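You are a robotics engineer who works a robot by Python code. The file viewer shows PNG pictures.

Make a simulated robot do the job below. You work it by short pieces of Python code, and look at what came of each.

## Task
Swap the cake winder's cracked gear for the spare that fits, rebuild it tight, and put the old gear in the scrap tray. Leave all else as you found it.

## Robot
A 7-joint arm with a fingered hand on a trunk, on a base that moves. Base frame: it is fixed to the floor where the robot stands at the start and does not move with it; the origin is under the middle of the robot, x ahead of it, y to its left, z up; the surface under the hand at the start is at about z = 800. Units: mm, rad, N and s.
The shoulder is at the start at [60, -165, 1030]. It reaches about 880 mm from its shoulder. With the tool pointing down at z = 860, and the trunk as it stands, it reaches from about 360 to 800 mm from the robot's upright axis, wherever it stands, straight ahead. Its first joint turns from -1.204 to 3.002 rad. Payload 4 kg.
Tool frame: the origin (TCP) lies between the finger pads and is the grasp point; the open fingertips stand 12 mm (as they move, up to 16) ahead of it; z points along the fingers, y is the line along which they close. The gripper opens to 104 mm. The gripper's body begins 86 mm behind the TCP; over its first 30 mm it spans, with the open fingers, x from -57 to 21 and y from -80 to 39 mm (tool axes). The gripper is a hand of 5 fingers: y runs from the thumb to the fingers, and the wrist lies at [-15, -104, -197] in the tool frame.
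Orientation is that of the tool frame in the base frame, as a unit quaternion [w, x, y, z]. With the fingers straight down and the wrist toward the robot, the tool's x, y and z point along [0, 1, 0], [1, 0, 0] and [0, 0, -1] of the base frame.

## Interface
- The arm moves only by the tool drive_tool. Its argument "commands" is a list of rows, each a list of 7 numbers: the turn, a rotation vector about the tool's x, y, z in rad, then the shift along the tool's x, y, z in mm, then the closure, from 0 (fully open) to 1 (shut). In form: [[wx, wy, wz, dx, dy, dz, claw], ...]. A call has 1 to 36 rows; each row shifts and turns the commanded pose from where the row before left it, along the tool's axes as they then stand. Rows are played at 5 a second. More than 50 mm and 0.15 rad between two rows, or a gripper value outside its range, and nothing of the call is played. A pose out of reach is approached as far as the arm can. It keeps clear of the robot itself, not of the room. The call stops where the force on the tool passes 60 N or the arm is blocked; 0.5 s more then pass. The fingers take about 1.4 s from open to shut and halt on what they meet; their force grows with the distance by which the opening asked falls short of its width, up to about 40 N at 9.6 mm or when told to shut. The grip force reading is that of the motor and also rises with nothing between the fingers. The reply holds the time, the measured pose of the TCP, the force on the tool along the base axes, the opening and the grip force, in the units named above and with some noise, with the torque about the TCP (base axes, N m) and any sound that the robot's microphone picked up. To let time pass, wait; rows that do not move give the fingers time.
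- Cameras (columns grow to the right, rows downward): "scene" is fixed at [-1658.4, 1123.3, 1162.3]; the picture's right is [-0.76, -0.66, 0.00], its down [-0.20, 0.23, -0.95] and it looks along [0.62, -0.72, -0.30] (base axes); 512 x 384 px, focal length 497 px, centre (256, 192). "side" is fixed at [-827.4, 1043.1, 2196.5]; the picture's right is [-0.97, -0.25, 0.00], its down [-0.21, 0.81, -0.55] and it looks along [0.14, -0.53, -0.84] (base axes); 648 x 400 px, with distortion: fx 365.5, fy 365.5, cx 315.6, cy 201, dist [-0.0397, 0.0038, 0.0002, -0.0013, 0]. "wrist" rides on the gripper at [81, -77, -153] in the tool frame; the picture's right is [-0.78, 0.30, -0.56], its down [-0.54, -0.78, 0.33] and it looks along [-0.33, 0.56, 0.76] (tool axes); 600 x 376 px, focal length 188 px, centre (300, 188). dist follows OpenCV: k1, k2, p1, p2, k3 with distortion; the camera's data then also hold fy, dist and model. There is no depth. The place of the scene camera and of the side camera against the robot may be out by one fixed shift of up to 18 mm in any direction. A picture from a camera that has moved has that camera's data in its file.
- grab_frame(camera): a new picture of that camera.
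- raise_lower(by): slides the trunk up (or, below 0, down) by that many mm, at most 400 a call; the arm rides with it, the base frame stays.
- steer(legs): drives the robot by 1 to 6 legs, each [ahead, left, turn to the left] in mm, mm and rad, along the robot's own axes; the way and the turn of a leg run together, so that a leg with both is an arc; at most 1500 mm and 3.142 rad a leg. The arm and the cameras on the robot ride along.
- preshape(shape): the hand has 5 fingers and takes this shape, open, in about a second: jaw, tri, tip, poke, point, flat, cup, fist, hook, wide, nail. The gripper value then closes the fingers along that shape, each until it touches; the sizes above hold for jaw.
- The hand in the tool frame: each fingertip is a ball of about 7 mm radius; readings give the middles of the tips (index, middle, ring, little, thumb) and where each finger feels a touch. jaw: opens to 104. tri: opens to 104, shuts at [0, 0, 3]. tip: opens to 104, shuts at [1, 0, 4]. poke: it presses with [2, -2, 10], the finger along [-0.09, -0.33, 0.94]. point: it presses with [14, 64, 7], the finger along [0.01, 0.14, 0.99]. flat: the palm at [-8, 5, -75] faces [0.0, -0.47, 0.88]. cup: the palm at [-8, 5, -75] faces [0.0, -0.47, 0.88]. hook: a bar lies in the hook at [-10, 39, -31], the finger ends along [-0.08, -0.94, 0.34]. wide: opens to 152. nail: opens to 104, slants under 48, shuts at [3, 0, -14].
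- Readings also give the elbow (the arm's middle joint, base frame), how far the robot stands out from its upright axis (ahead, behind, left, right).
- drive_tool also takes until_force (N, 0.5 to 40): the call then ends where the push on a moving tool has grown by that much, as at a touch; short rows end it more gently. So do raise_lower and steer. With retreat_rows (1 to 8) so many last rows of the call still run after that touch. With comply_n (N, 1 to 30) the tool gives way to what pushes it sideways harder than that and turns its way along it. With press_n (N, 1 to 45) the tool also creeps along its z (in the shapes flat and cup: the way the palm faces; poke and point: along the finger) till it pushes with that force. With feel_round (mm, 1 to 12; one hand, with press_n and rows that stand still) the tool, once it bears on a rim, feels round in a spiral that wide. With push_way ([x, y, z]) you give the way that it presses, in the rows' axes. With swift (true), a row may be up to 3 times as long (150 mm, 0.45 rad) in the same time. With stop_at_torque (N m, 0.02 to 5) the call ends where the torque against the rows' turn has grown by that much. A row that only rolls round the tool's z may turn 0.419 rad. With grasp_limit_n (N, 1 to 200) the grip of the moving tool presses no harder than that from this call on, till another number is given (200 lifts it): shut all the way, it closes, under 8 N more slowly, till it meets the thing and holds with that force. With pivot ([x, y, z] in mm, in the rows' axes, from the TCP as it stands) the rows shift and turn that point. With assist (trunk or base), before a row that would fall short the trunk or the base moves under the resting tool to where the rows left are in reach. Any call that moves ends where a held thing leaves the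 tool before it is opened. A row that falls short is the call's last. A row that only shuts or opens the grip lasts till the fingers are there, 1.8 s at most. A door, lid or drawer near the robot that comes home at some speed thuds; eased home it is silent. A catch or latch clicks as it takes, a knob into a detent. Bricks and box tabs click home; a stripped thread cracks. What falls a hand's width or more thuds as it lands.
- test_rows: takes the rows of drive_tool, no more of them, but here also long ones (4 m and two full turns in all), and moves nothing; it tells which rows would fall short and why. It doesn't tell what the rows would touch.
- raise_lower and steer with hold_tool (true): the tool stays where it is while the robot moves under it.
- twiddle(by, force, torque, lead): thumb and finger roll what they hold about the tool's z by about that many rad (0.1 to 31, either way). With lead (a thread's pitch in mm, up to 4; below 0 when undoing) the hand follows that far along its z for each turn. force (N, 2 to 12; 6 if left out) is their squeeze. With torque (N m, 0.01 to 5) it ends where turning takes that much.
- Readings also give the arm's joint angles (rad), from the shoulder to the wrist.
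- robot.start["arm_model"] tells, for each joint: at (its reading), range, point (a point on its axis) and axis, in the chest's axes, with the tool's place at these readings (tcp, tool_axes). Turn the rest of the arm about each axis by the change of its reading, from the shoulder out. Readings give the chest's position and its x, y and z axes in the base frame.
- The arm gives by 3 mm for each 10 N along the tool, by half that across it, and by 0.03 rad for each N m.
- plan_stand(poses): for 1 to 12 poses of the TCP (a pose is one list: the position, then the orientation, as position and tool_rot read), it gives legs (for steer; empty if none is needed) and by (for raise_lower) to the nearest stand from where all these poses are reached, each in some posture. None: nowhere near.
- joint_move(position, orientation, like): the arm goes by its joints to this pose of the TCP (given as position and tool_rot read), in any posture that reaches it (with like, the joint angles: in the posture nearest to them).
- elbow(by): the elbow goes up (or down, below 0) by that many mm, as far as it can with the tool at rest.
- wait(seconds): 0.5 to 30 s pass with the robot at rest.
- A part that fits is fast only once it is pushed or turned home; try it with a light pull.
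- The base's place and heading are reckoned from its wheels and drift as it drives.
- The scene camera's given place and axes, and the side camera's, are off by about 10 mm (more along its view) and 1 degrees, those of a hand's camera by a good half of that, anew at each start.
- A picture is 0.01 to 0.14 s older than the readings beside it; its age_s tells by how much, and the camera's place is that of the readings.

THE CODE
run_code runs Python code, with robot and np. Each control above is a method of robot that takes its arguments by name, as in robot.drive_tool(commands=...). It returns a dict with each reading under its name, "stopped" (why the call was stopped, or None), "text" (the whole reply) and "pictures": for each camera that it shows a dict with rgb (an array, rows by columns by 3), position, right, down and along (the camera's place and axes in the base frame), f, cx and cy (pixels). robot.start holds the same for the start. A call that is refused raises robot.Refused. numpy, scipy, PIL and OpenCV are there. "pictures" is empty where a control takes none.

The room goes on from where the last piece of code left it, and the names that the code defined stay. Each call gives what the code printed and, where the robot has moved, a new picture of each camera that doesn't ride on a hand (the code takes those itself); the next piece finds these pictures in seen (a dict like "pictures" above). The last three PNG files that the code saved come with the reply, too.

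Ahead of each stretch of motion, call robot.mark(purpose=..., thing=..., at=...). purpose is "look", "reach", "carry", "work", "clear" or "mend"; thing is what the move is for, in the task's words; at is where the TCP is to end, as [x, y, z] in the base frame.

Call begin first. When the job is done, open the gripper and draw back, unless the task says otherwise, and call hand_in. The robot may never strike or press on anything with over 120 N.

Request:
begin()

```text
The code runs in /workdir/runs/start0.
time_s: 0.0
position: [506.2, -132.8, 974.7]
tool_rot: [0.0, 0.708, 0.706, 0.0]
contact_force: [-0.5, -0.8, 0.0]
moment: [-0.01, -0.02, 0.03]
finger_gap: 103.6
finger_force: 0.0
shape: jaw
fingertips: [[6.1, 57.7, 2.7], [-10.9, 58.5, 3.8], [-27.3, 58.1, 0.3], [-42.9, 57.2, -18.5], [-0.2, -59.4, 1.7]]
joint angles: [1.274, 0.707, -0.7, 2.084, 1.016, -1.983, 0.948]
elbow: [321.3, -373.3, 968.5]
trunk travel left (down, up): [-525.0, 385.0]
robot x, y, heading: [0.6, 1.6, -0.002]
stands out: [581.0, 240.0, 240.0, 456.0]
chest position: [3.3, -1.7, 1030.5]
chest axes: [[1.0, 0.0, -0.0025], [0.0, 1.0, 0.0025], [0.0025, -0.0025, 1.0]]
at 0 s; pictures: scene, side
```

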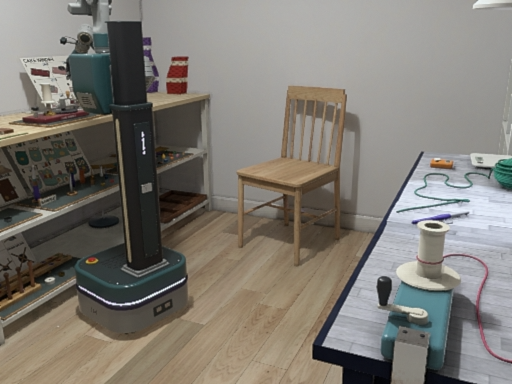

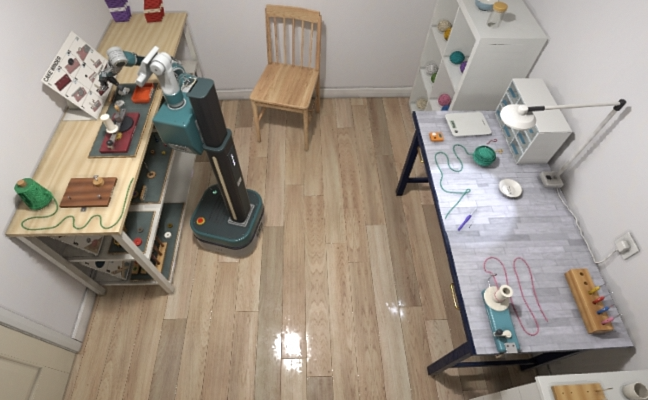

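```python
from PIL import Image
import cv2
print(robot.start.keys())
print(robot.start['arm_model'])
def save(p,name,s=1,crop=None):
    im=Image.fromarray(p['rgb'])
    if crop: im=im.crop(crop)
    if s!=1: im=im.resize((int(im.width*s),int(im.height*s)),Image.LANCZOS)
    im.save(name)
r=robot.grab_frame(camera='wrist')
print(r.keys())
w0=r['pictures']['wrist']
print({k:v for k,v in w0.items() if k!='rgb'})
save(w0,'w0.png',2.5)
sd=robot.start['pictures']['side']; sc=robot.start['pictures']['scene']
save(sd,'sd.png',5,(0,10,230,250))
save(sc,'sc.png',5,(0,0,200,200))
```

```text
dict_keys(['stopped', 'text', 'time_s', 'position', 'tool_rot', 'contact_force', 'moment', 'finger_gap', 'finger_force', 'shape', 'fingertips', 'joint angles', 'elbow', 'trunk travel left (down, up)', 'robot x, y, heading', 'stands out', 'chest position', 'chest axes', 'pictures', 'arm_model'])
{'at': [1.27479, 0.70668, -0.69953, 2.0841, 1.01648, -1.98304, 0.94841], 'range': [[-1.15192, 2.96706], [-0.40143, 2.56563], [-2.56563, 2.56563], [0.03491, 2.51327], [-2.86234, 2.86234], [-2.00713, 2.00713], [-3.00197, 3.00197]], 'point': [[57.4, -92.4, 0.3], [57.4, -162.4, 0.5], [131.7, -228.7, -21.8], [317.4, -373.5, -61.6], [355.0, -303.6, 6.0], [395.0, -141.0, 145.1], [428.3, -141.2, 101.3]], 'axis': [[0.0, -1.0, 0.0025], [-0.2893, -0.0024, -0.9572], [0.728, -0.6499, -0.2184], [-0.2894, -0.58, 0.7615], [0.1839, 0.747, 0.6389], [0.6465, -0.5816, 0.4938], [0.6048, -0.004, -0.7964]], 'slides': [False, False, False, False, False, False, False], 'tcp': [500.2, -127.0, -51.9], 'tool_axes': [[0.001, 1.0, -0.0043], [1.0, -0.001, 0.0037], [0.0037, -0.0043, -1.0]]}
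dict_keys(['stopped', 'text', 'taken', 'pictures'])
{'position': array([ 428.4,  -51.4, 1129.4]), 'right': array([ 0.2956, -0.7771,  0.5556]), 'down': array([-0.778 , -0.5334, -0.332 ]), 'along': array([ 0.5543, -0.3342, -0.7623]), 'f': 188.4, 'cx': 300.0, 'cy': 188.0, 'age_s': 0.045}
at 0 s; pictures: w0.png, sd.png, sc.png
```

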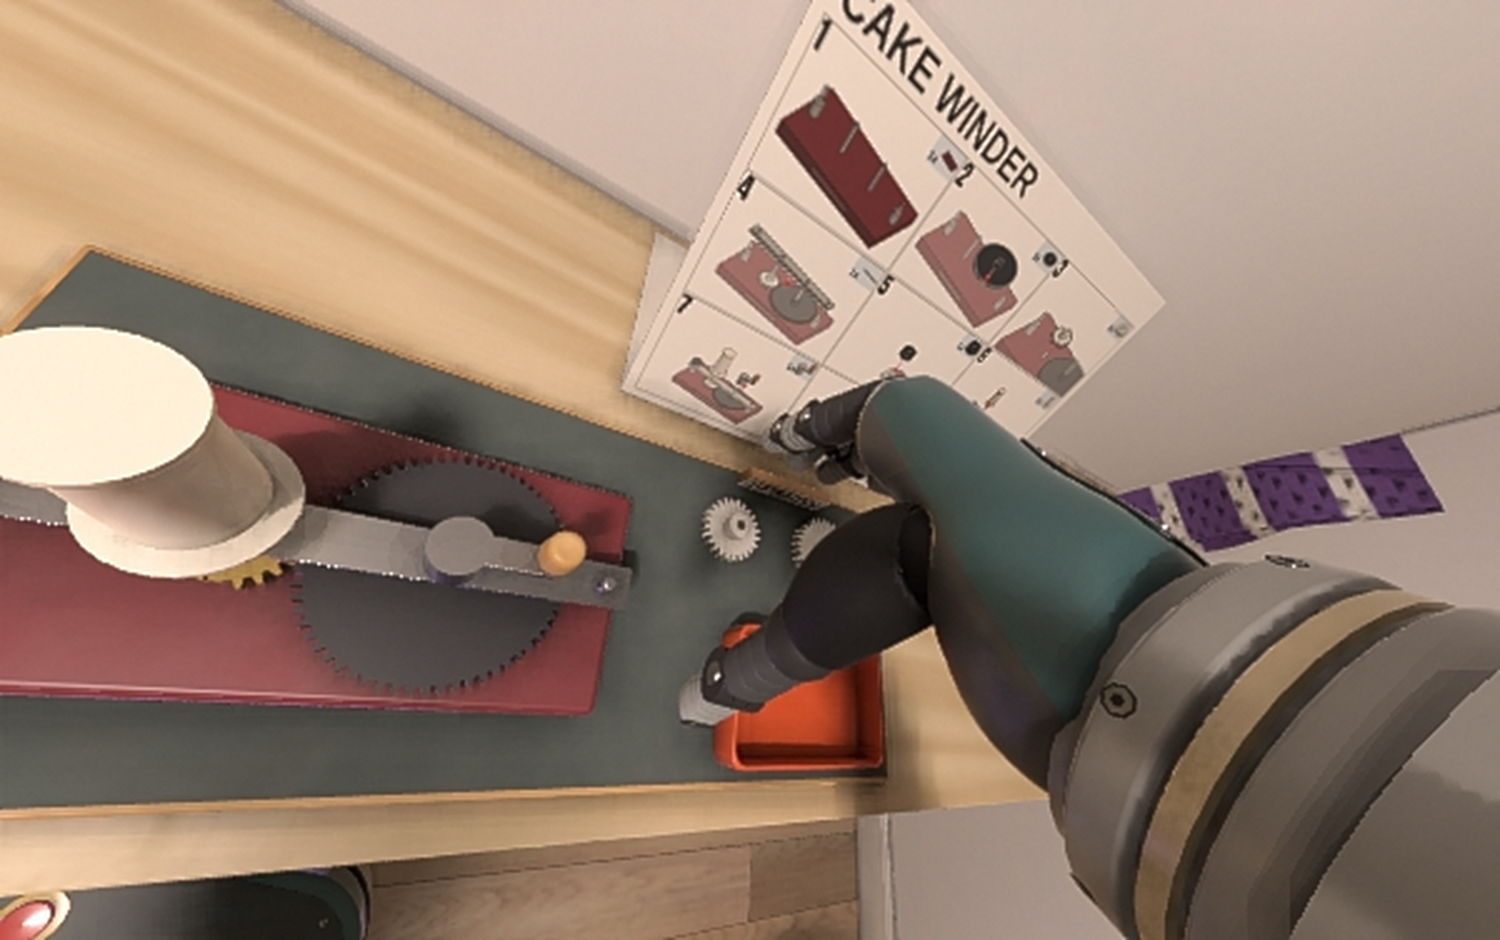

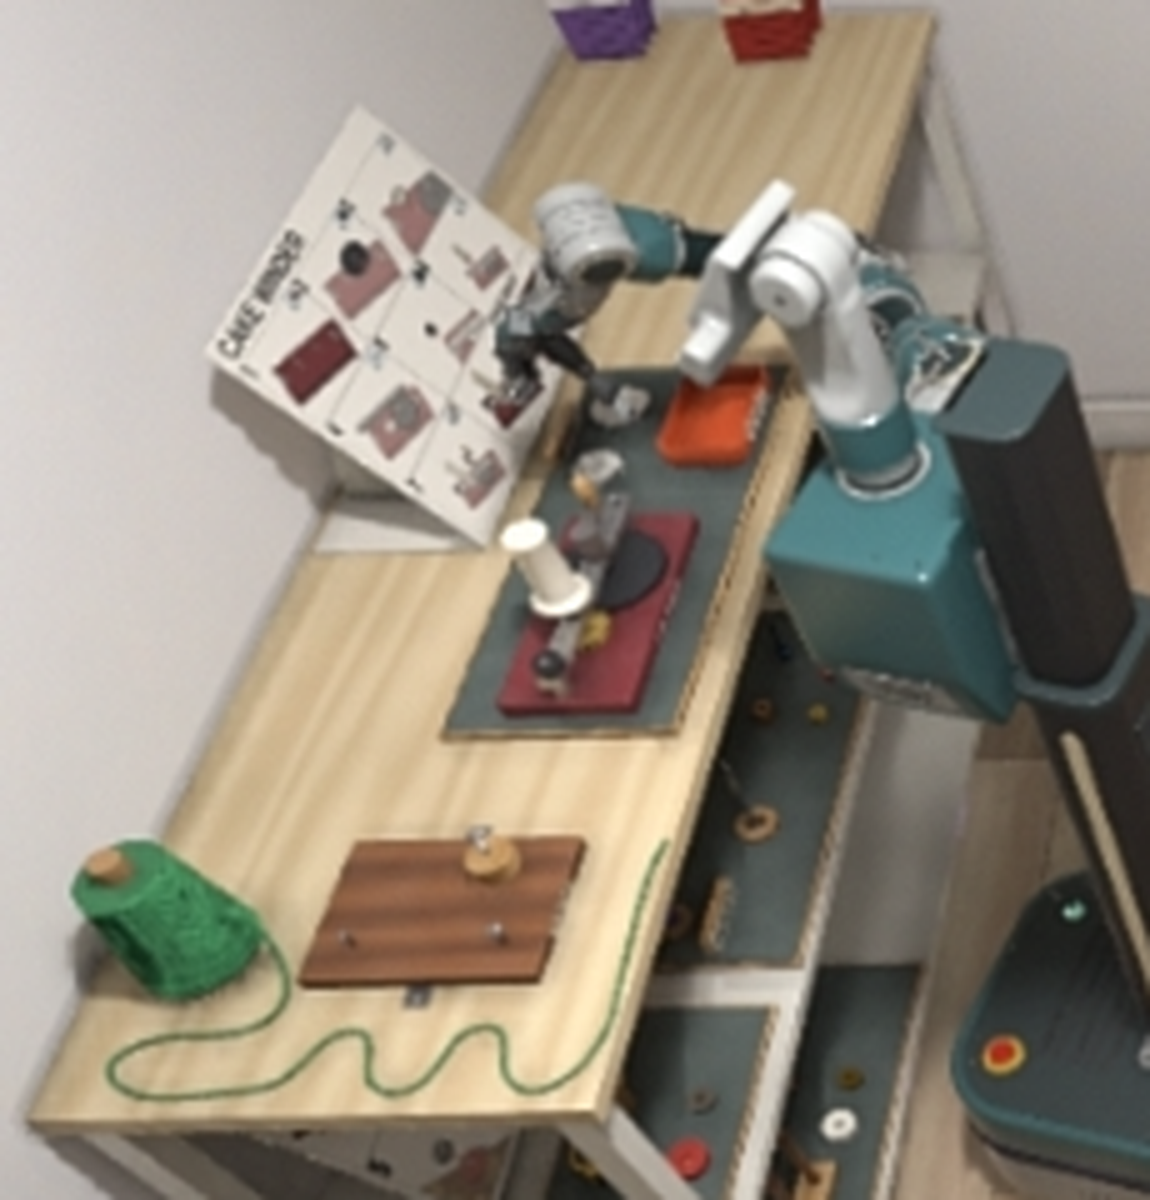

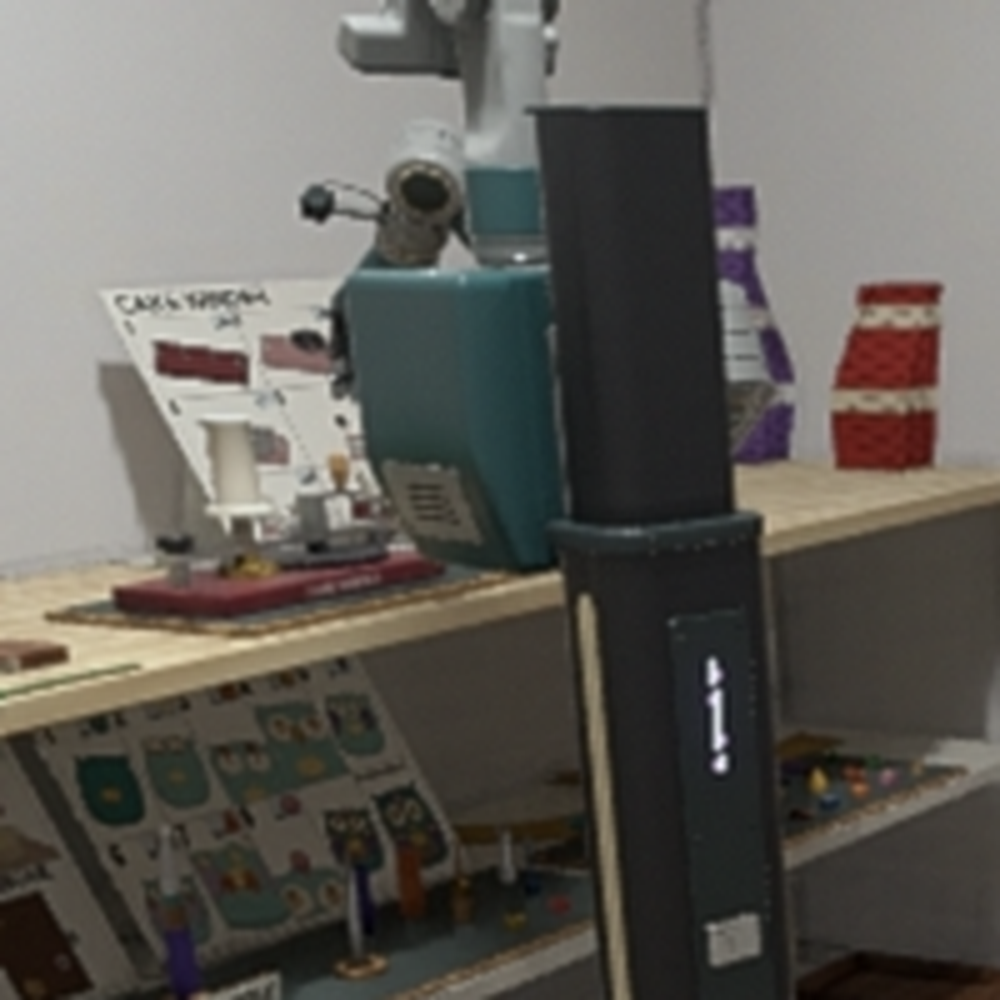

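```python
def grab(cam='wrist',n=1):
    ps=[robot.grab_frame(camera=cam)['pictures'][cam] for i in range(n)]
    p=dict(ps[-1]); p['rgb']=np.mean([q['rgb'].astype(float) for q in ps],0).round().astype(np.uint8)
    return p
w0=grab('wrist',6)
save(w0,'a.png',6,(240,0,480,200))
save(w0,'b.png',4.5,(0,90,360,320))
sd=grab('side',6)
save(sd,'c.png',9,(30,20,170,170))
```

```text
at 0 s; pictures: a.png, b.png, c.png
```

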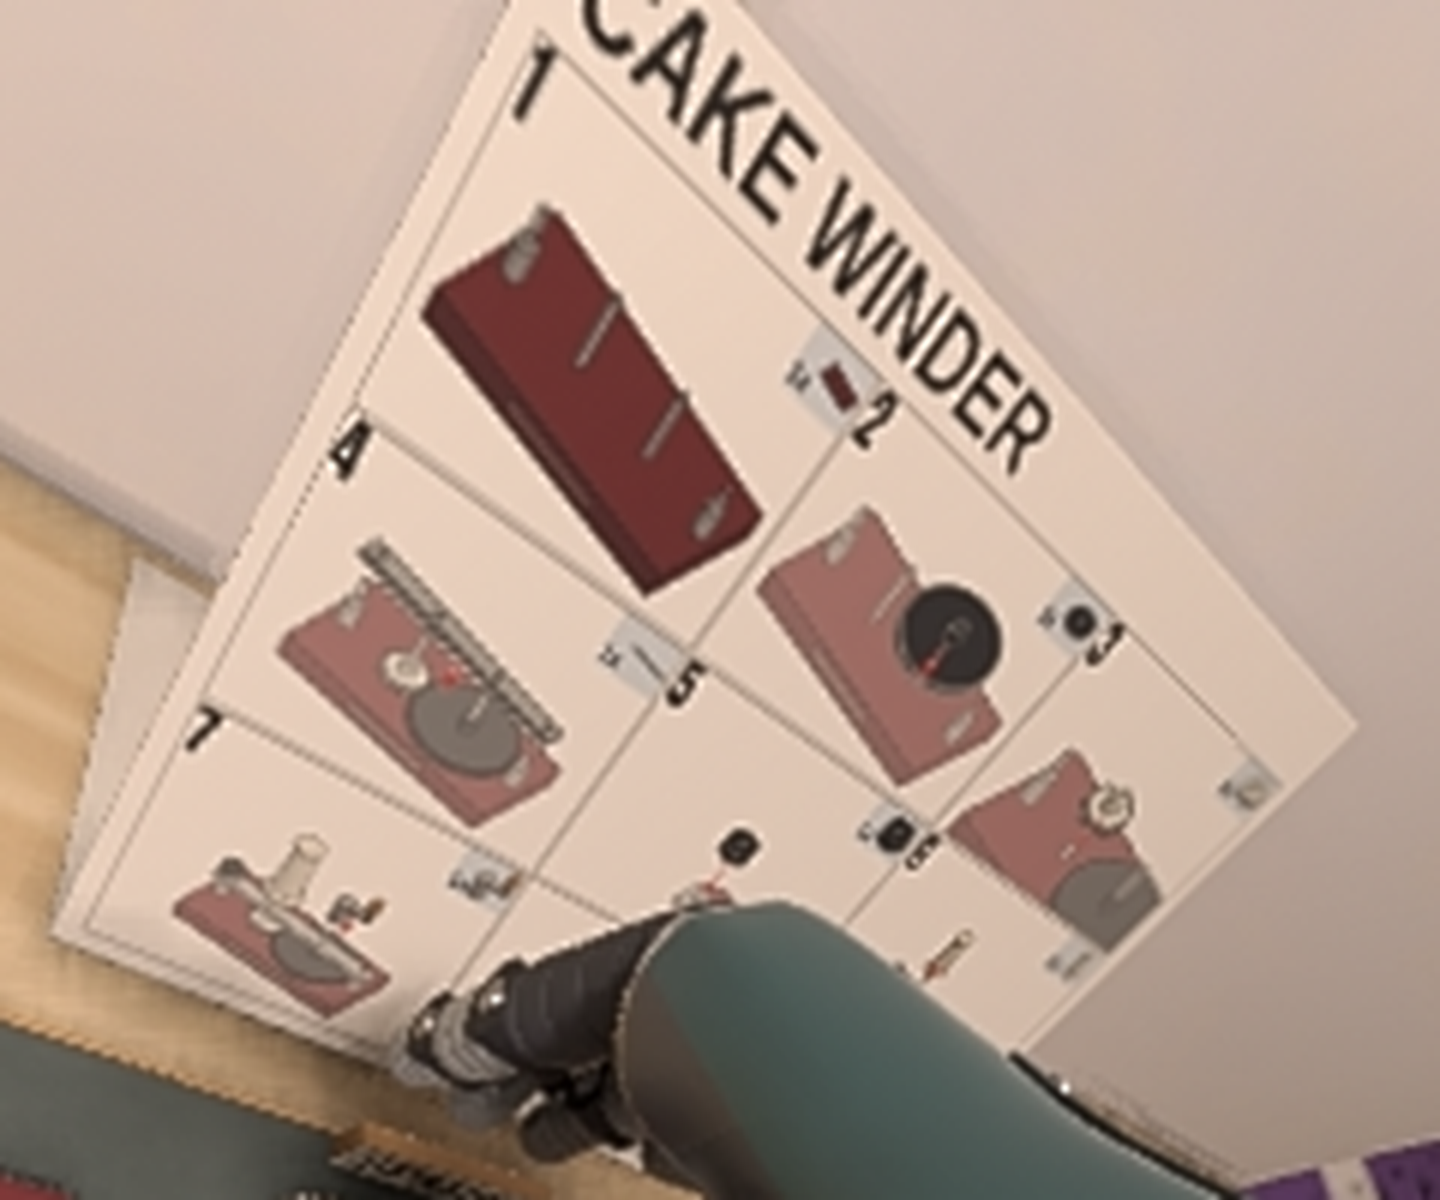

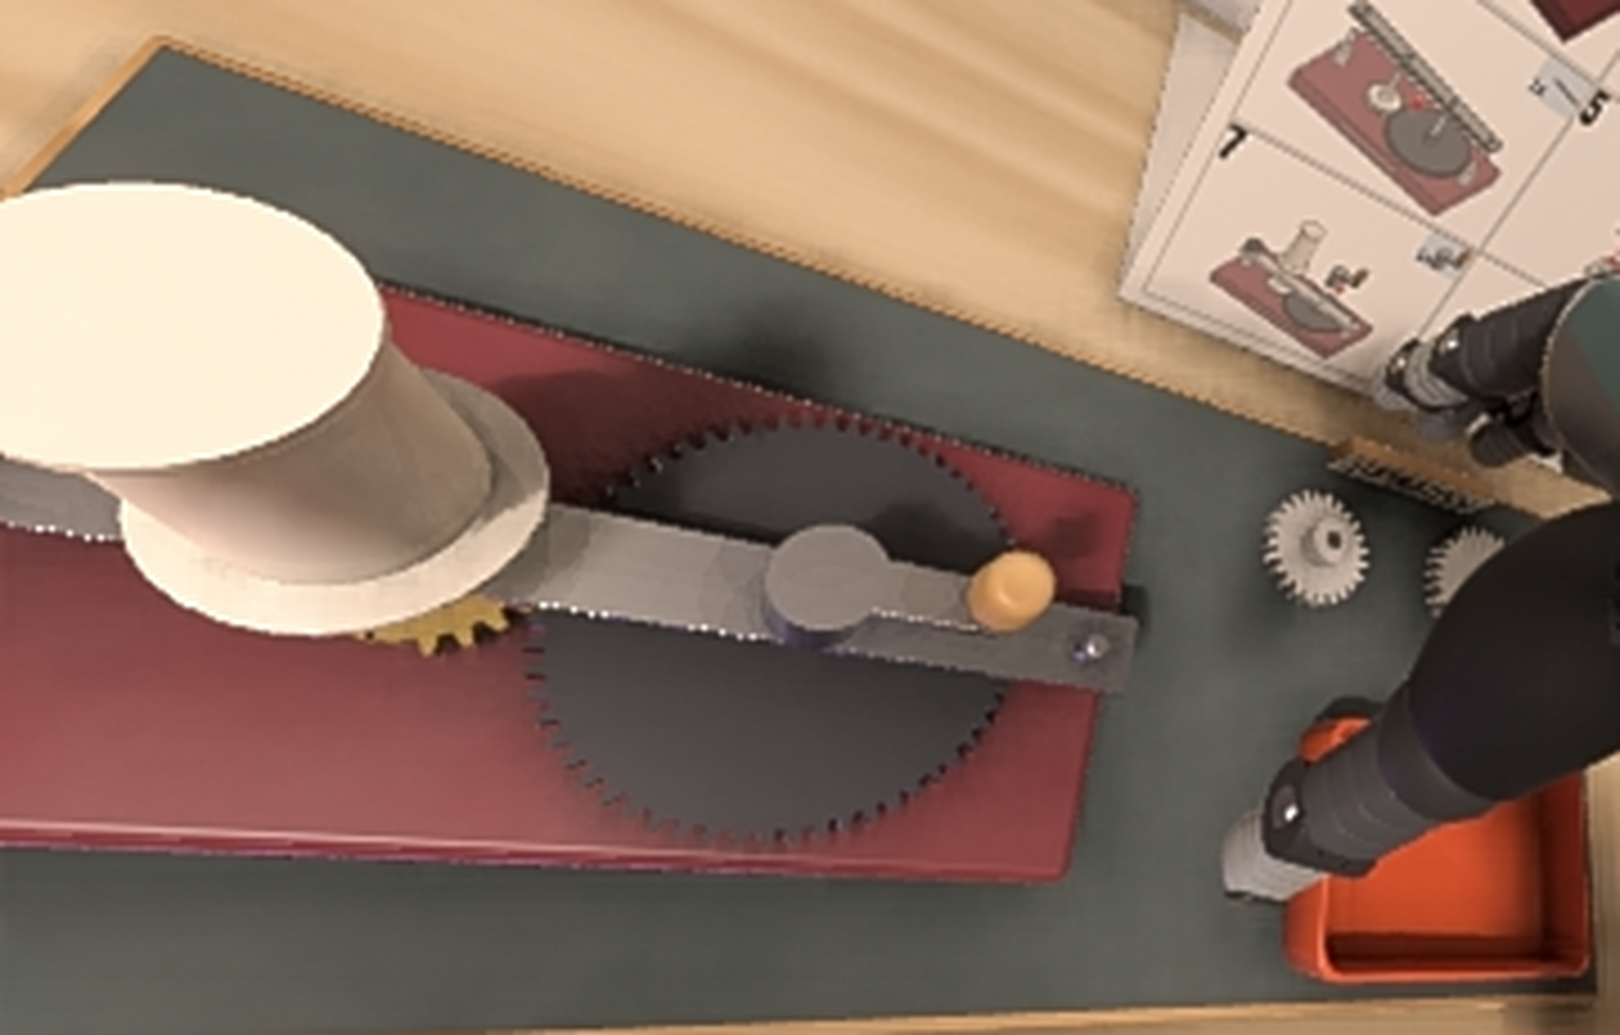

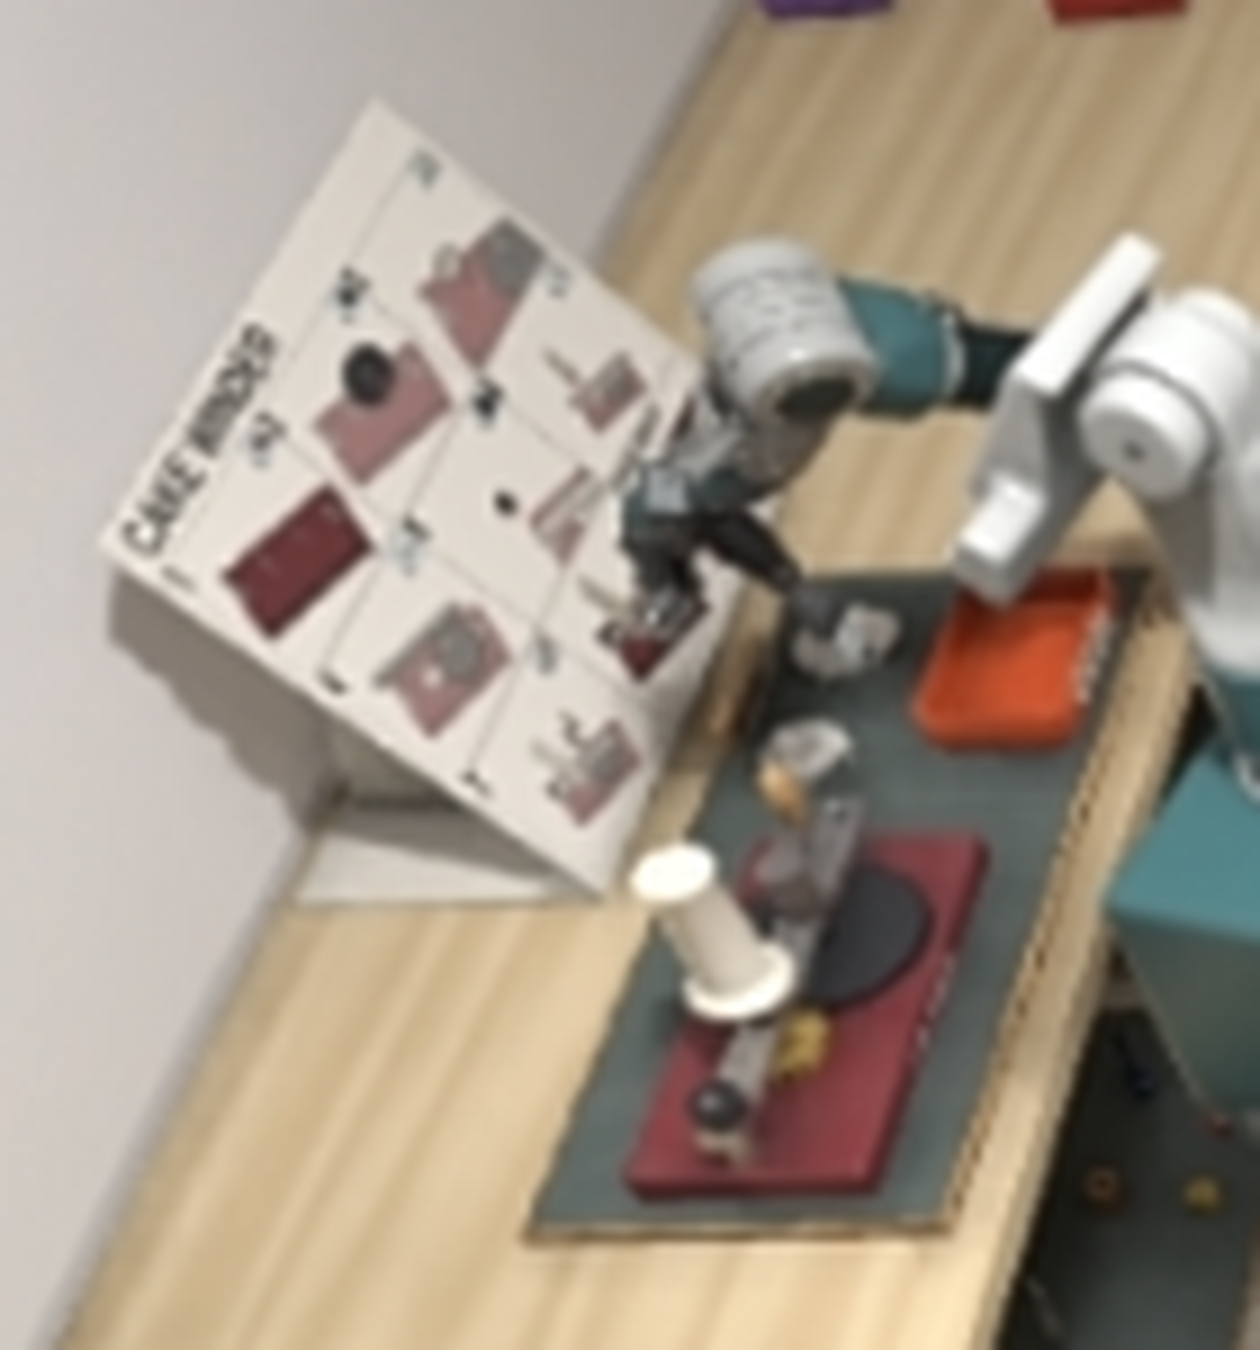

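```python
from scipy.spatial.transform import Rotation as Rot
from PIL import ImageDraw
def camR(p): return np.array([p['right'],p['down'],p['along']])
def proj(p,P):
    P=np.asarray(P,float); c=(P-np.array(p['position']))@camR(p).T
    x=c[...,0]/c[...,2]; y=c[...,1]/c[...,2]
    if 'dist' in p and p['dist'] is not None:
        k1,k2,p1,p2,k3=p['dist']; r2=x*x+y*y; k=1+k1*r2+k2*r2*r2+k3*r2**3
        x,y=x*k+2*p1*x*y+p2*(r2+2*x*x), y*k+p1*(r2+2*y*y)+2*p2*x*y
    return np.stack([p['f']*x+p['cx'],p.get('fy',p['f'])*y+p['cy']],-1)
def ray(p,u,v):
    x=(u-p['cx'])/p['f']; y=(v-p['cy'])/p.get('fy',p['f'])
    if 'dist' in p and p['dist'] is not None:
        K=np.array([[p['f'],0,p['cx']],[0,p.get('fy',p['f']),p['cy']],[0,0,1.]])
        x,y=cv2.undistortPoints(np.array([[[u,v]]],float),K,np.array(p['dist'],float))[0,0]
    d=np.array([x,y,1.])@camR(p); return d/np.linalg.norm(d)
def onz(p,u,v,z):
    d=ray(p,u,v); o=np.array(p['position']); return o+d*(z-o[2])/d[2]
def tri(obs):
    A=np.zeros((3,3)); b=np.zeros(3)
    for p,u,v in obs:
        d=ray(p,u,v); M=np.eye(3)-np.outer(d,d); A+=M; b+=M@np.array(p['position'])
    X=np.linalg.solve(A,b); return X,[np.round(proj(p,X)-[u,v],1) for p,u,v in obs]
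def ortho(p,z,xr,yr,s=3,name=None,grid=20):
    # picture: right = -y, up = +x ; pixel coords continuous (pixel centre = +0.5)
    xs=xr[1]-(np.arange(int((xr[1]-xr[0])*s))+.5)/s; ys=yr[1]-(np.arange(int((yr[1]-yr[0])*s))+.5)/s
    X,Y=np.meshgrid(xs,ys,indexing='ij'); uv=proj(p,np.stack([X,Y,np.full_like(X,z)],-1)).astype(np.float32)-0.5
    im=Image.fromarray(cv2.remap(p['rgb'],uv[...,0],uv[...,1],cv2.INTER_CUBIC))
    if grid:
        d=ImageDraw.Draw(im)
        for x in range(int(np.ceil(xr[0]/grid))*grid,int(xr[1]),grid):
            d.text((2,(xr[1]-x)*s-5),str(x),fill=(0,255,255))
            for y in range(int(np.ceil(yr[0]/grid))*grid,int(yr[1]),grid):
                a,b=(yr[1]-y)*s,(xr[1]-x)*s; d.line([a-3,b,a+3,b],fill=(0,255,255)); d.line([a,b-3,a,b+3],fill=(0,255,255))
        for y in range(int(np.ceil(yr[0]/grid))*grid,int(yr[1]),grid): d.text(((yr[1]-y)*s-10,2),str(y),fill=(0,255,255))
    if name: im.save(name)
    return im
print({k:v for k,v in sd.items() if k!='rgb'})
sc=grab('scene',6)
ortho(w0,803,(340,720),(-380,220),2.6,'a.png')
ortho(sd,803,(340,720),(-380,220),2.6,'b.png')
save(sc,'c.png',14,(5,70,105,135))
```

```text
{'position': array([-827.4, 1043.1, 2196.5]), 'right': array([-0.9679, -0.2513,  0.    ]), 'down': array([-0.2099,  0.8085, -0.5499]), 'along': array([ 0.1382, -0.5322, -0.8353]), 'f': 365.5, 'cx': 315.6, 'cy': 201.0, 'fy': 365.5, 'dist': array([-0.0397,  0.0038,  0.0002, -0.0013,  0.    ]), 'model': 'radial', 'age_s': 0.093}
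at 0 s; pictures: a.png, b.png, c.png
```

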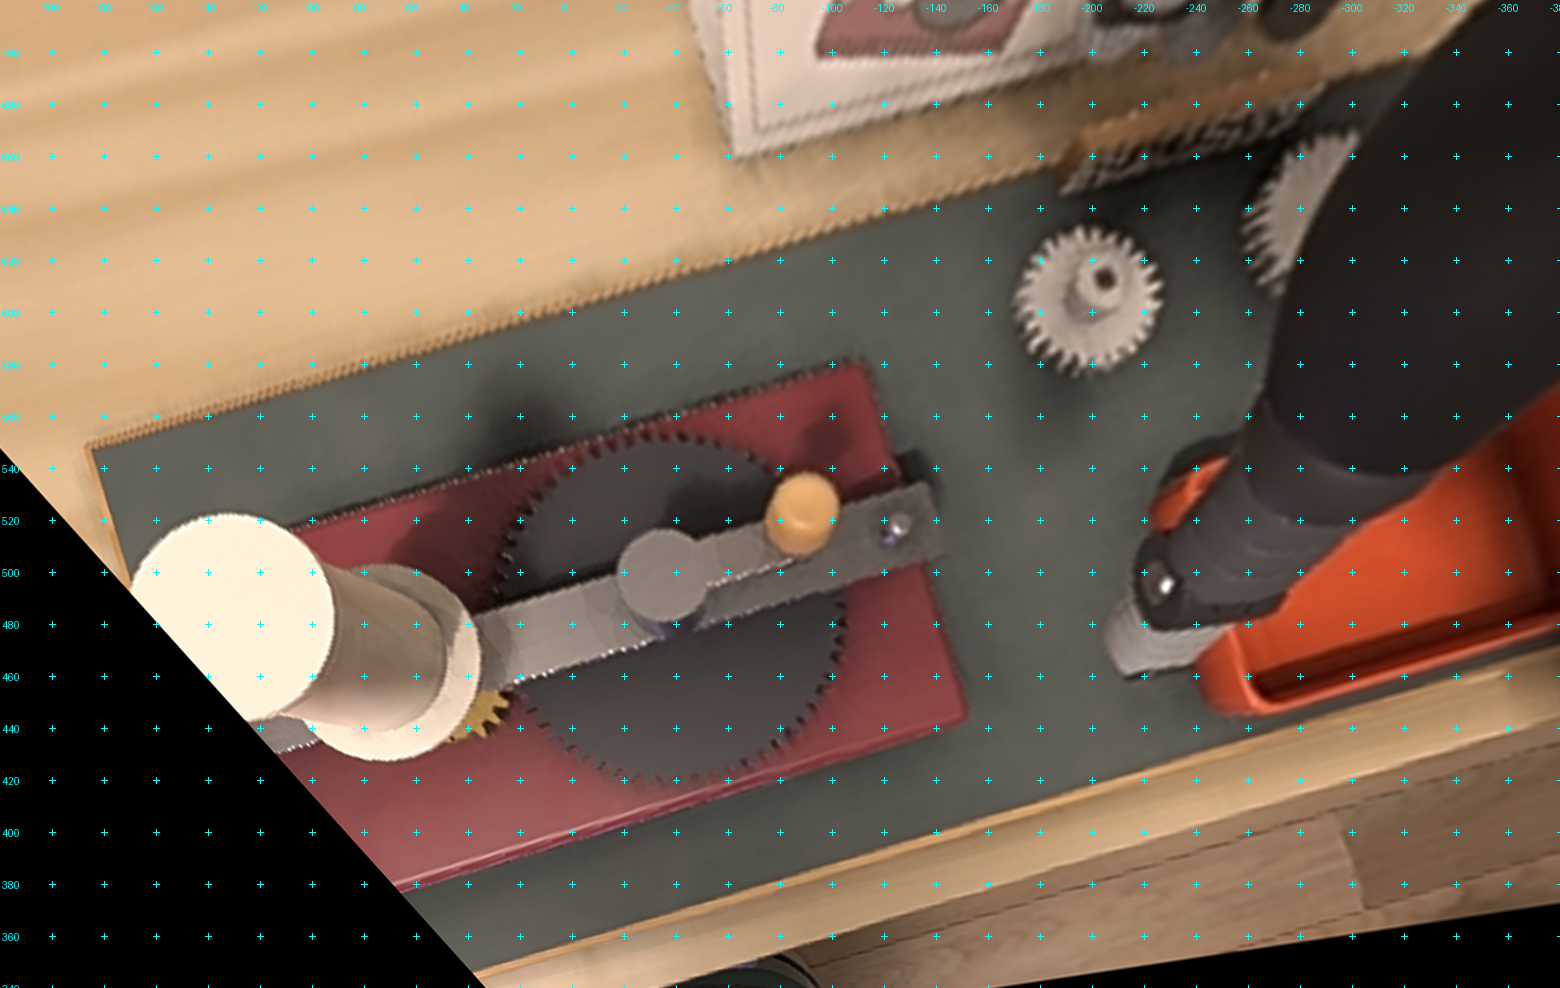

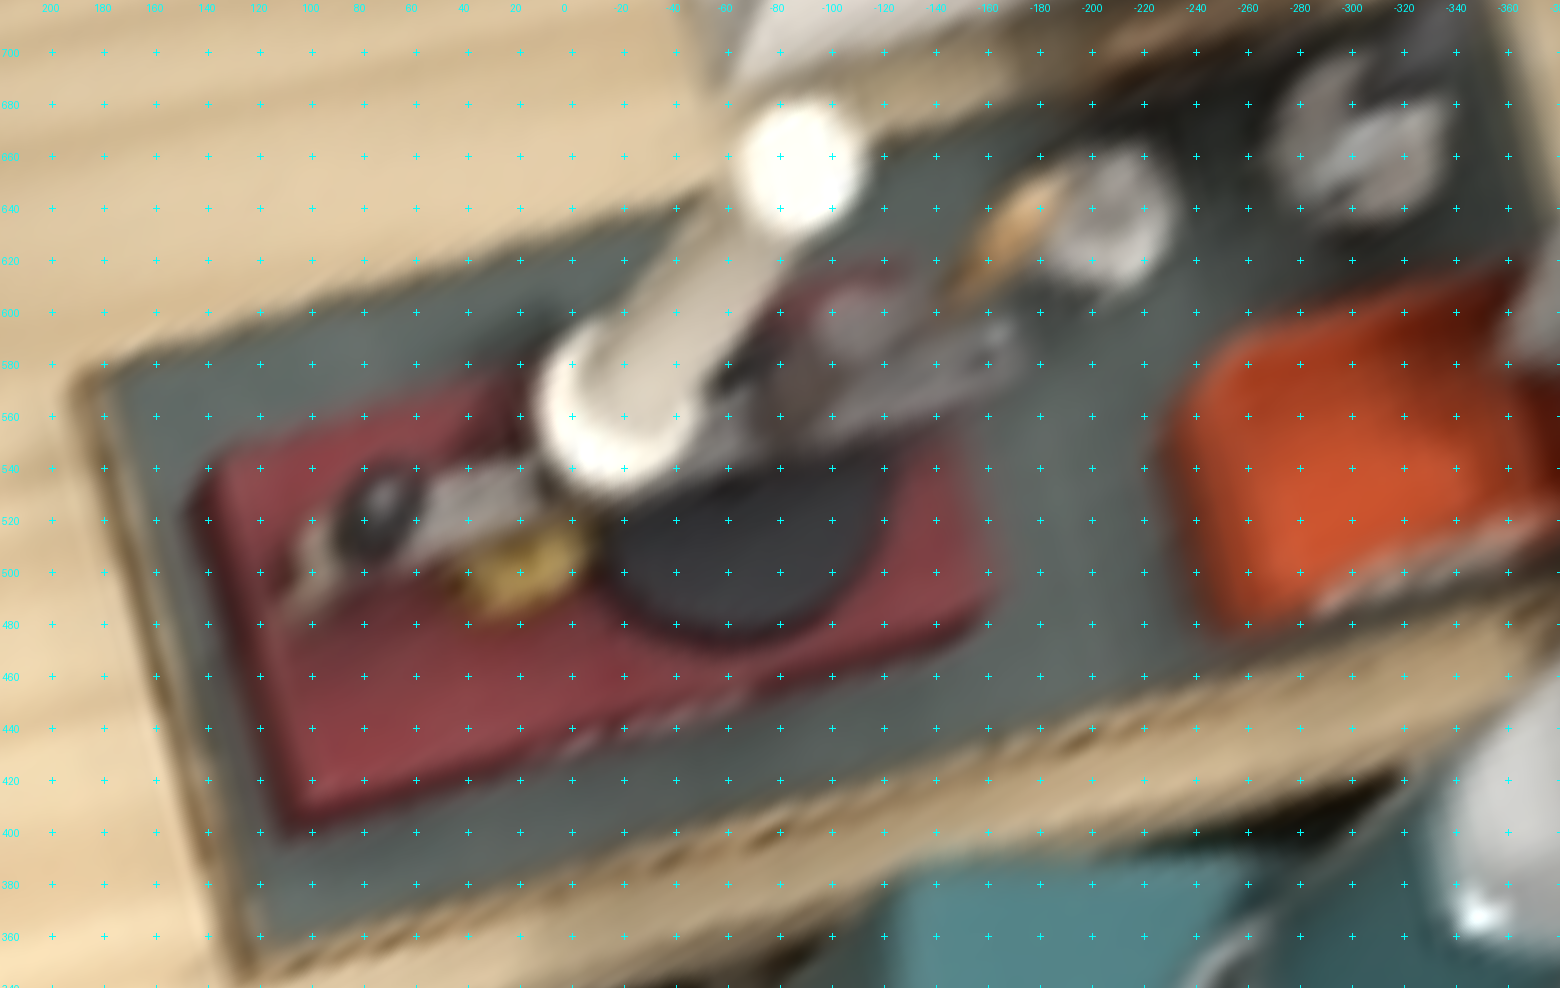

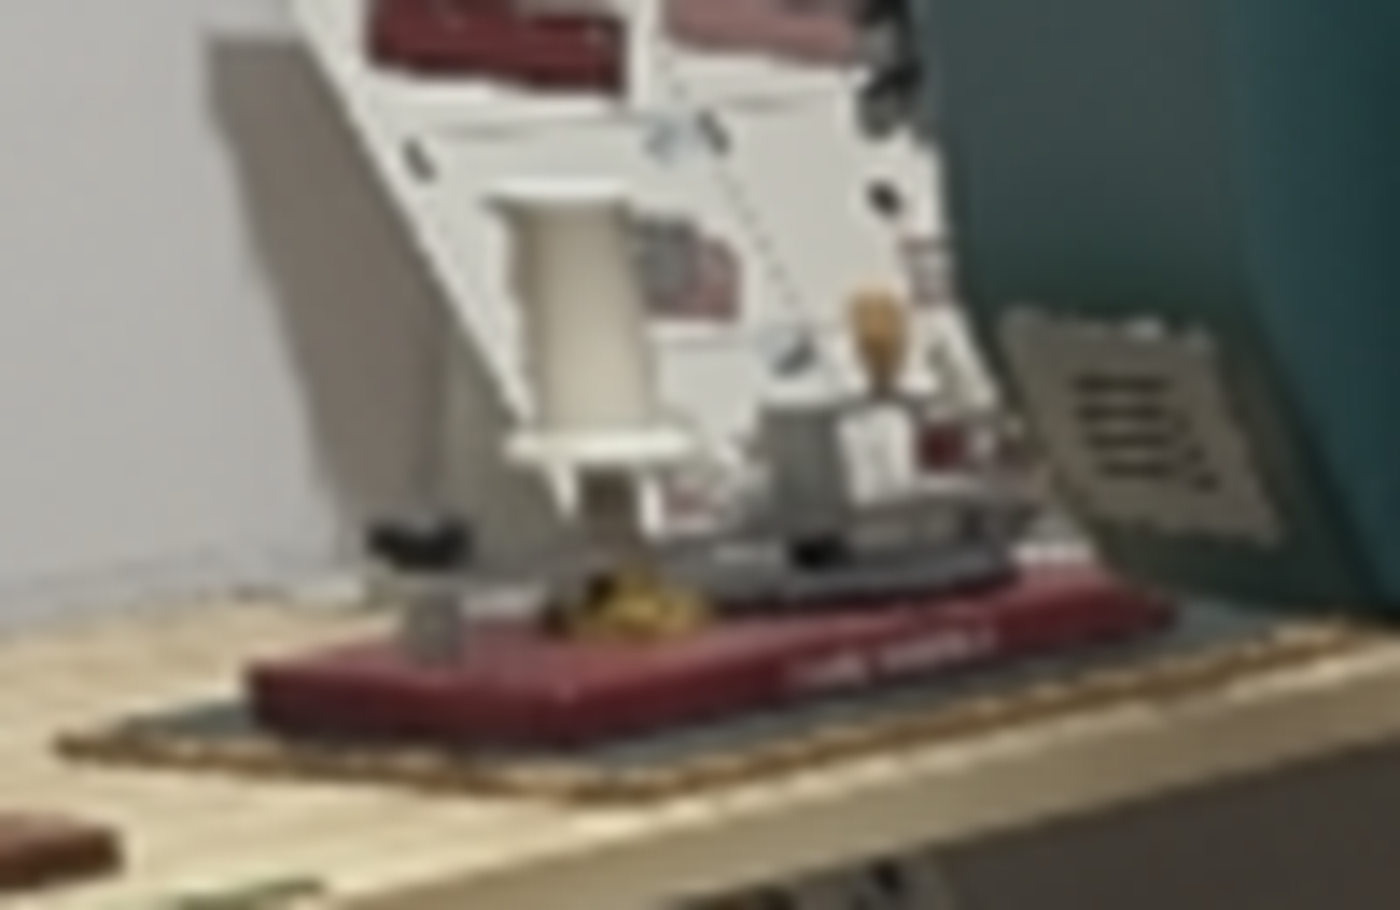

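```python
from scipy.optimize import least_squares
AM=robot.start['arm_model']
def q2R(q): return Rot.from_quat([q[1],q[2],q[3],q[0]]).as_matrix()
def R2q(R): x,y,z,w=Rot.from_matrix(R).as_quat(); return [w,x,y,z]
def Rdown(deg):
    a=np.radians(deg); y=np.array([np.cos(a),np.sin(a),0]); z=np.array([0,0,-1.]); return np.column_stack([np.cross(y,z),y,z])
def fk(q,chest):
    R=np.eye(3); t=np.zeros(3); pts=[]
    for i in range(7):
        p=np.array(AM['point'][i]); a=np.array(AM['axis'][i]); a=a/np.linalg.norm(a)
        pts.append(R@p+t+chest)
        Ri=Rot.from_rotvec(a*(q[i]-AM['at'][i])).as_matrix()
        t=R@(p-Ri@p)+t; R=R@Ri
    return R@np.array(AM['tcp'])+t+chest, R@np.array(AM['tool_axes']).T, pts
rng=np.array(AM['range'])
def ik(P,R,chest,q0):
    def f(q):
        p,r,_=fk(q,chest)
        return np.r_[(p-P),300*Rot.from_matrix(r.T@R).as_rotvec(),3*((q-rng.mean(1))/(rng[:,1]-rng[:,0])*2)**3]
    s=least_squares(f,q0,bounds=(rng[:,0],rng[:,1])); return s.x,np.abs(s.fun[:6]).max(),fk(s.x,chest)[2][3]
q0=np.array(robot.start['joint angles'])
for dz in (0,100,200,300):
    print(dz)
    for P,a in (((481,-39,875),17),((456,42,1010),17),((432,120,860),17),((600,-195,815),17),((520,-290,830),17),((640,100,815),17)):
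        q,e,el=ik(np.array(P,float),Rdown(a),np.array([3.3,-1.7,1030.5+dz]),q0); print('  ',P,np.round(q,2),round(e,1),np.round(el))
print(robot.test_rows(commands=[[0,0,-0.29,90,-25,45,0]])['text'])
print(robot.plan_stand(poses=[list(P)+R2q(Rdown(17)) for P in ((481,-39,875),(456,42,1010),(432,120,860),(600,-195,815),(520,-290,830),(640,100,815))]))
```

```text
0
   (481, -39, 875) [ 1.68  0.8  -1.55  2.19  1.1  -1.32  1.16] 0.0 [ 310. -395. 1059.]
   (456, 42, 1010) [ 2.09  0.54 -1.56  2.03  1.49 -1.39  1.25] 0.0 [ 323. -320. 1183.]
   (432, 120, 860) [ 1.82  0.28 -1.71  2.09  1.09 -1.37  1.61] 0.0 [ 383. -237. 1112.]
   (600, -195, 815) [ 1.26  0.99 -1.22  1.76  1.14 -1.11  0.49] 0.0 [ 255. -439.  978.]
   (520, -290, 830) [ 1.07  1.35 -1.01  1.96  1.31 -1.05  0.32] 0.0 [ 147. -492.  997.]
   (640, 100, 815) [ 1.46  0.24 -1.47  1.4   0.95 -1.21  0.93] 0.0 [ 394. -227.  997.]
100
   (481, -39, 875) [ 1.31  0.8  -1.48  2.19  0.79 -1.3   1.15] 0.0 [ 304. -394. 1069.]
   (456, 42, 1010) [ 1.88  0.54 -1.64  2.15  1.21 -1.35  1.39] 0.0 [ 348. -323. 1223.]
   (432, 120, 860) [ 1.48  0.28 -1.73  2.07  0.76 -1.44  1.6 ] 0.0 [ 392. -238. 1100.]
   (600, -195, 815) [ 0.96  0.93 -1.1   1.7   0.95 -0.99  0.47] 0.0 [ 244. -427. 1015.]
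   (520, -290, 830) [ 0.71  1.28 -0.89  1.91  1.12 -0.88  0.34] 0.0 [ 143. -486. 1056.]
   (640, 100, 815) [ 1.21  0.22 -1.39  1.33  0.72 -1.14  0.89] 0.0 [ 377. -218. 1016.]
200
   (481, -39, 875) [ 0.89  0.75 -1.31  2.08  0.5  -1.24  1.04] 0.0 [ 268. -382. 1072.]
   (456, 42, 1010) [ 1.58  0.54 -1.66  2.18  0.89 -1.37  1.43] 0.0 [ 362. -322. 1233.]
   (432, 120, 860) [ 1.    0.3  -1.57  1.95  0.38 -1.47  1.36] 0.0 [ 340. -245. 1054.]
   (600, -195, 815) [ 0.7   0.81 -0.96  1.55  0.8  -0.87  0.37] 0.0 [ 229. -400. 1052.]
   (520, -290, 830) [ 0.47  1.15 -0.81  1.76  0.95 -0.74  0.3 ] 0.0 [ 142. -468. 1101.]
   (640, 100, 815) [ 1.    0.15 -1.32  1.16  0.54 -0.99  0.82] 0.0 [ 349. -196. 1053.]
300
   (481, -39, 875) [ 0.51  0.63 -1.08  1.88  0.28 -1.1   0.85] 0.0 [ 209. -351. 1088.]
   (456, 42, 1010) [ 1.16  0.54 -1.55  2.1   0.55 -1.39  1.32] 0.0 [ 338. -323. 1213.]
   (432, 120, 860) [ 0.51  0.24 -1.25  1.74  0.02 -1.31  1.02] 0.0 [ 231. -227. 1043.]
   (600, -195, 815) [ 0.54  0.64 -0.84  1.29  0.72 -0.71  0.2 ] 0.0 [ 218. -356. 1097.]
   (520, -290, 830) [ 0.33  0.96 -0.77  1.53  0.87 -0.6   0.17] 0.0 [ 142. -435. 1141.]
   (640, 100, 815) [ 0.88  0.03 -1.31  0.84  0.45 -0.75  0.78] 0.0 [ 327. -155. 1118.]
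every row is in reach
fingertips at the last pose, as now bent (base frame): [[533.0, -19.0, 928.0], [539.0, -35.0, 927.0], [544.0, -51.0, 931.0], [546.0, -66.0, 950.0], [423.0, -58.0, 929.0]]
{'stopped': None, 'text': 'legs: []\nby: 0.0', 'legs': [], 'by': 0.0, 'pictures': {}}
at 0 s; pictures: scene, side
```

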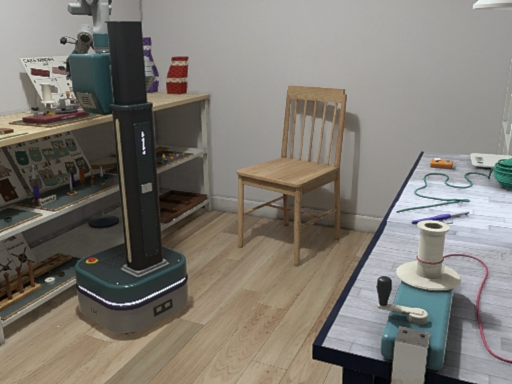

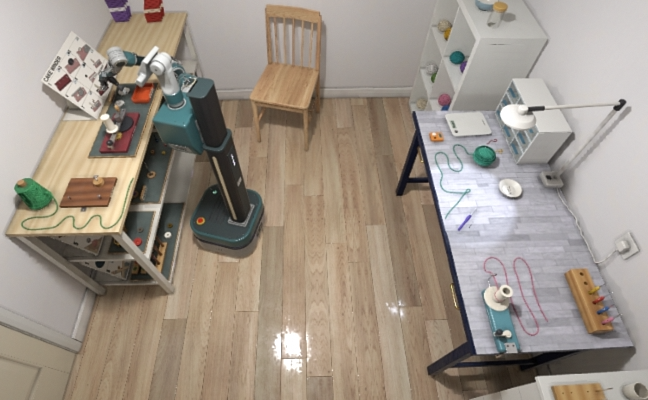

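```python
def grab(cam='wrist',n=5):
    ps=[robot.grab_frame(camera=cam)['pictures'][cam] for i in range(n)]
    p=dict(ps[-1]); p['rgb']=np.mean([q['rgb'].astype(float) for q in ps],0).round().astype(np.uint8)
    p['position']=np.mean([q['position'] for q in ps],0)
    M=np.mean([camR(q) for q in ps],0); U,_,Vt=np.linalg.svd(M); M=U@Vt
    p['right'],p['down'],p['along']=M
    p['sd']=np.std([q['position'] for q in ps],0)
    return p
w0=grab(n=8); print(w0['position'],w0['sd'])
class S: pass
S.P=np.array(robot.start['position'],float); S.R=q2R(robot.start['tool_rot']); S.claw=0.0; S.last=robot.start
w0['tP']=S.P.copy(); w0['tR']=S.R.copy()
def show(r,full=False):
    S.last=r
    if full: print(r['text']); return
    R=q2R(r['tool_rot'])
    print('t',r['time_s'],'pos',r['position'],'yaw',round(np.degrees(np.arctan2(R[1,1],R[0,1])),1),'z',np.round(R[:,2],3),'F',r['contact_force'],'M',r['moment'],'gap',r['finger_gap'],'ff',r['finger_force'],'stopped',r['stopped'])
    ex=[l for l in r['text'].split('\n') if not any(l.startswith(k) for k in ('time_s','position','tool_rot','contact_force','moment','finger_gap','finger_force','shape','trunk','robot x','stands','chest'))]
    print('   ',' | '.join(ex))
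def sync(r=None):
    r=r or S.last; S.P=np.array(r['position'],float); S.R=q2R(r['tool_rot'])
def mkrows(wps,step=35,astep=0.12):
    rows=[]; P,R,c=S.P.copy(),S.R.copy(),S.claw
    for wp in wps:
        P1=P if wp.get('P') is None else np.array(wp['P'],float); R1=R if wp.get('R') is None else wp['R']; c1=wp.get('c',c)
        rv=Rot.from_matrix(R.T@R1).as_rotvec()
        n=wp.get('n') or max(1,int(np.ceil(max(np.linalg.norm(P1-P)/wp.get('step',step),np.linalg.norm(rv)/astep))))
        Pp,Rp=P,R
        for i in range(1,n+1):
            Pi=P+(P1-P)*i/n; Ri=R@Rot.from_rotvec(rv*i/n).as_matrix()
            rows.append([float(v) for v in np.r_[Rot.from_matrix(Rp.T@Ri).as_rotvec(),Rp.T@(Pi-Pp),c+(c1-c)*i/n]]); Pp,Rp=Pi,Ri
        P,R,c=P1,R1,c1
    return rows,P,R,c
def go(*wps,step=35,full=False,**kw):
    rows,P,R,c=mkrows(wps,step)
    r=robot.drive_tool(commands=rows,**kw); show(r,full)
    S.P,S.R,S.claw=P,R,c
    if r['stopped'] or 'press_n' in kw or 'comply_n' in kw: sync(r)
    return r
def W(P=None,R=None,**k): return dict(P=P,R=R,**k)
def view():
    p=grab(n=8); p['tP']=np.array(S.last['position'],float); p['tR']=q2R(S.last['tool_rot']); p['tips']=np.array(S.last['fingertips']); return p
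w0['tips']=np.array(robot.start['fingertips'])
YAW=16.8; R0=Rdown(YAW)
robot.mark(purpose='reach',thing="the winder's crank",at=[481,-39,945])
show(robot.preshape(shape='tri'))
go(W((481,-39,945),R0,c=0.3),step=28)
w1=view(); save(w1,'a.png',2.6)
```

```text
[ 428.4  -51.4 1129.4] [5.68434189e-14 7.10542736e-15 2.27373675e-13]
t 0.9 pos [506.2, -132.6, 974.4] yaw -0.2 z [-0.001  0.001 -1.   ] F [-0.8, -0.4, 0.0] M [-0.02, 0.01, 0.01] gap 102.0 ff 0.0 stopped None
    fingertips: [[9.0, 57.9, 3.1], [-8.5, 58.9, 4.1], [-25.0, -8.1, -49.3], [-37.4, -8.9, -56.1], [-0.2, -59.4, 1.7]] | joint angles: [1.274, 0.707, -0.7, 2.084, 1.018, -1.983, 0.949] | elbow: [321.3, -373.3, 968.5]
t 3.0 pos [477.9, -36.0, 944.3] yaw 16.8 z [-0.004  0.001 -1.   ] F [-0.8, 0.6, -0.4] M [-0.01, 0.0, 0.03] gap 72.9 ff 0.1 stopped None
    fingertips: [[8.3, 42.3, 3.9], [-8.7, 42.9, 4.0], [-24.6, -6.4, -56.1], [-37.4, -8.3, -61.9], [0.4, -44.3, 3.1]] | joint angles: [1.415, 0.658, -0.998, 2.143, 1.131, -1.735, 1.0] | elbow: [339.1, -361.3, 997.2] | joints allow a turn about the tool's z of: [2.618, -3.665]
at 3 s; pictures: scene, side, a.png
```

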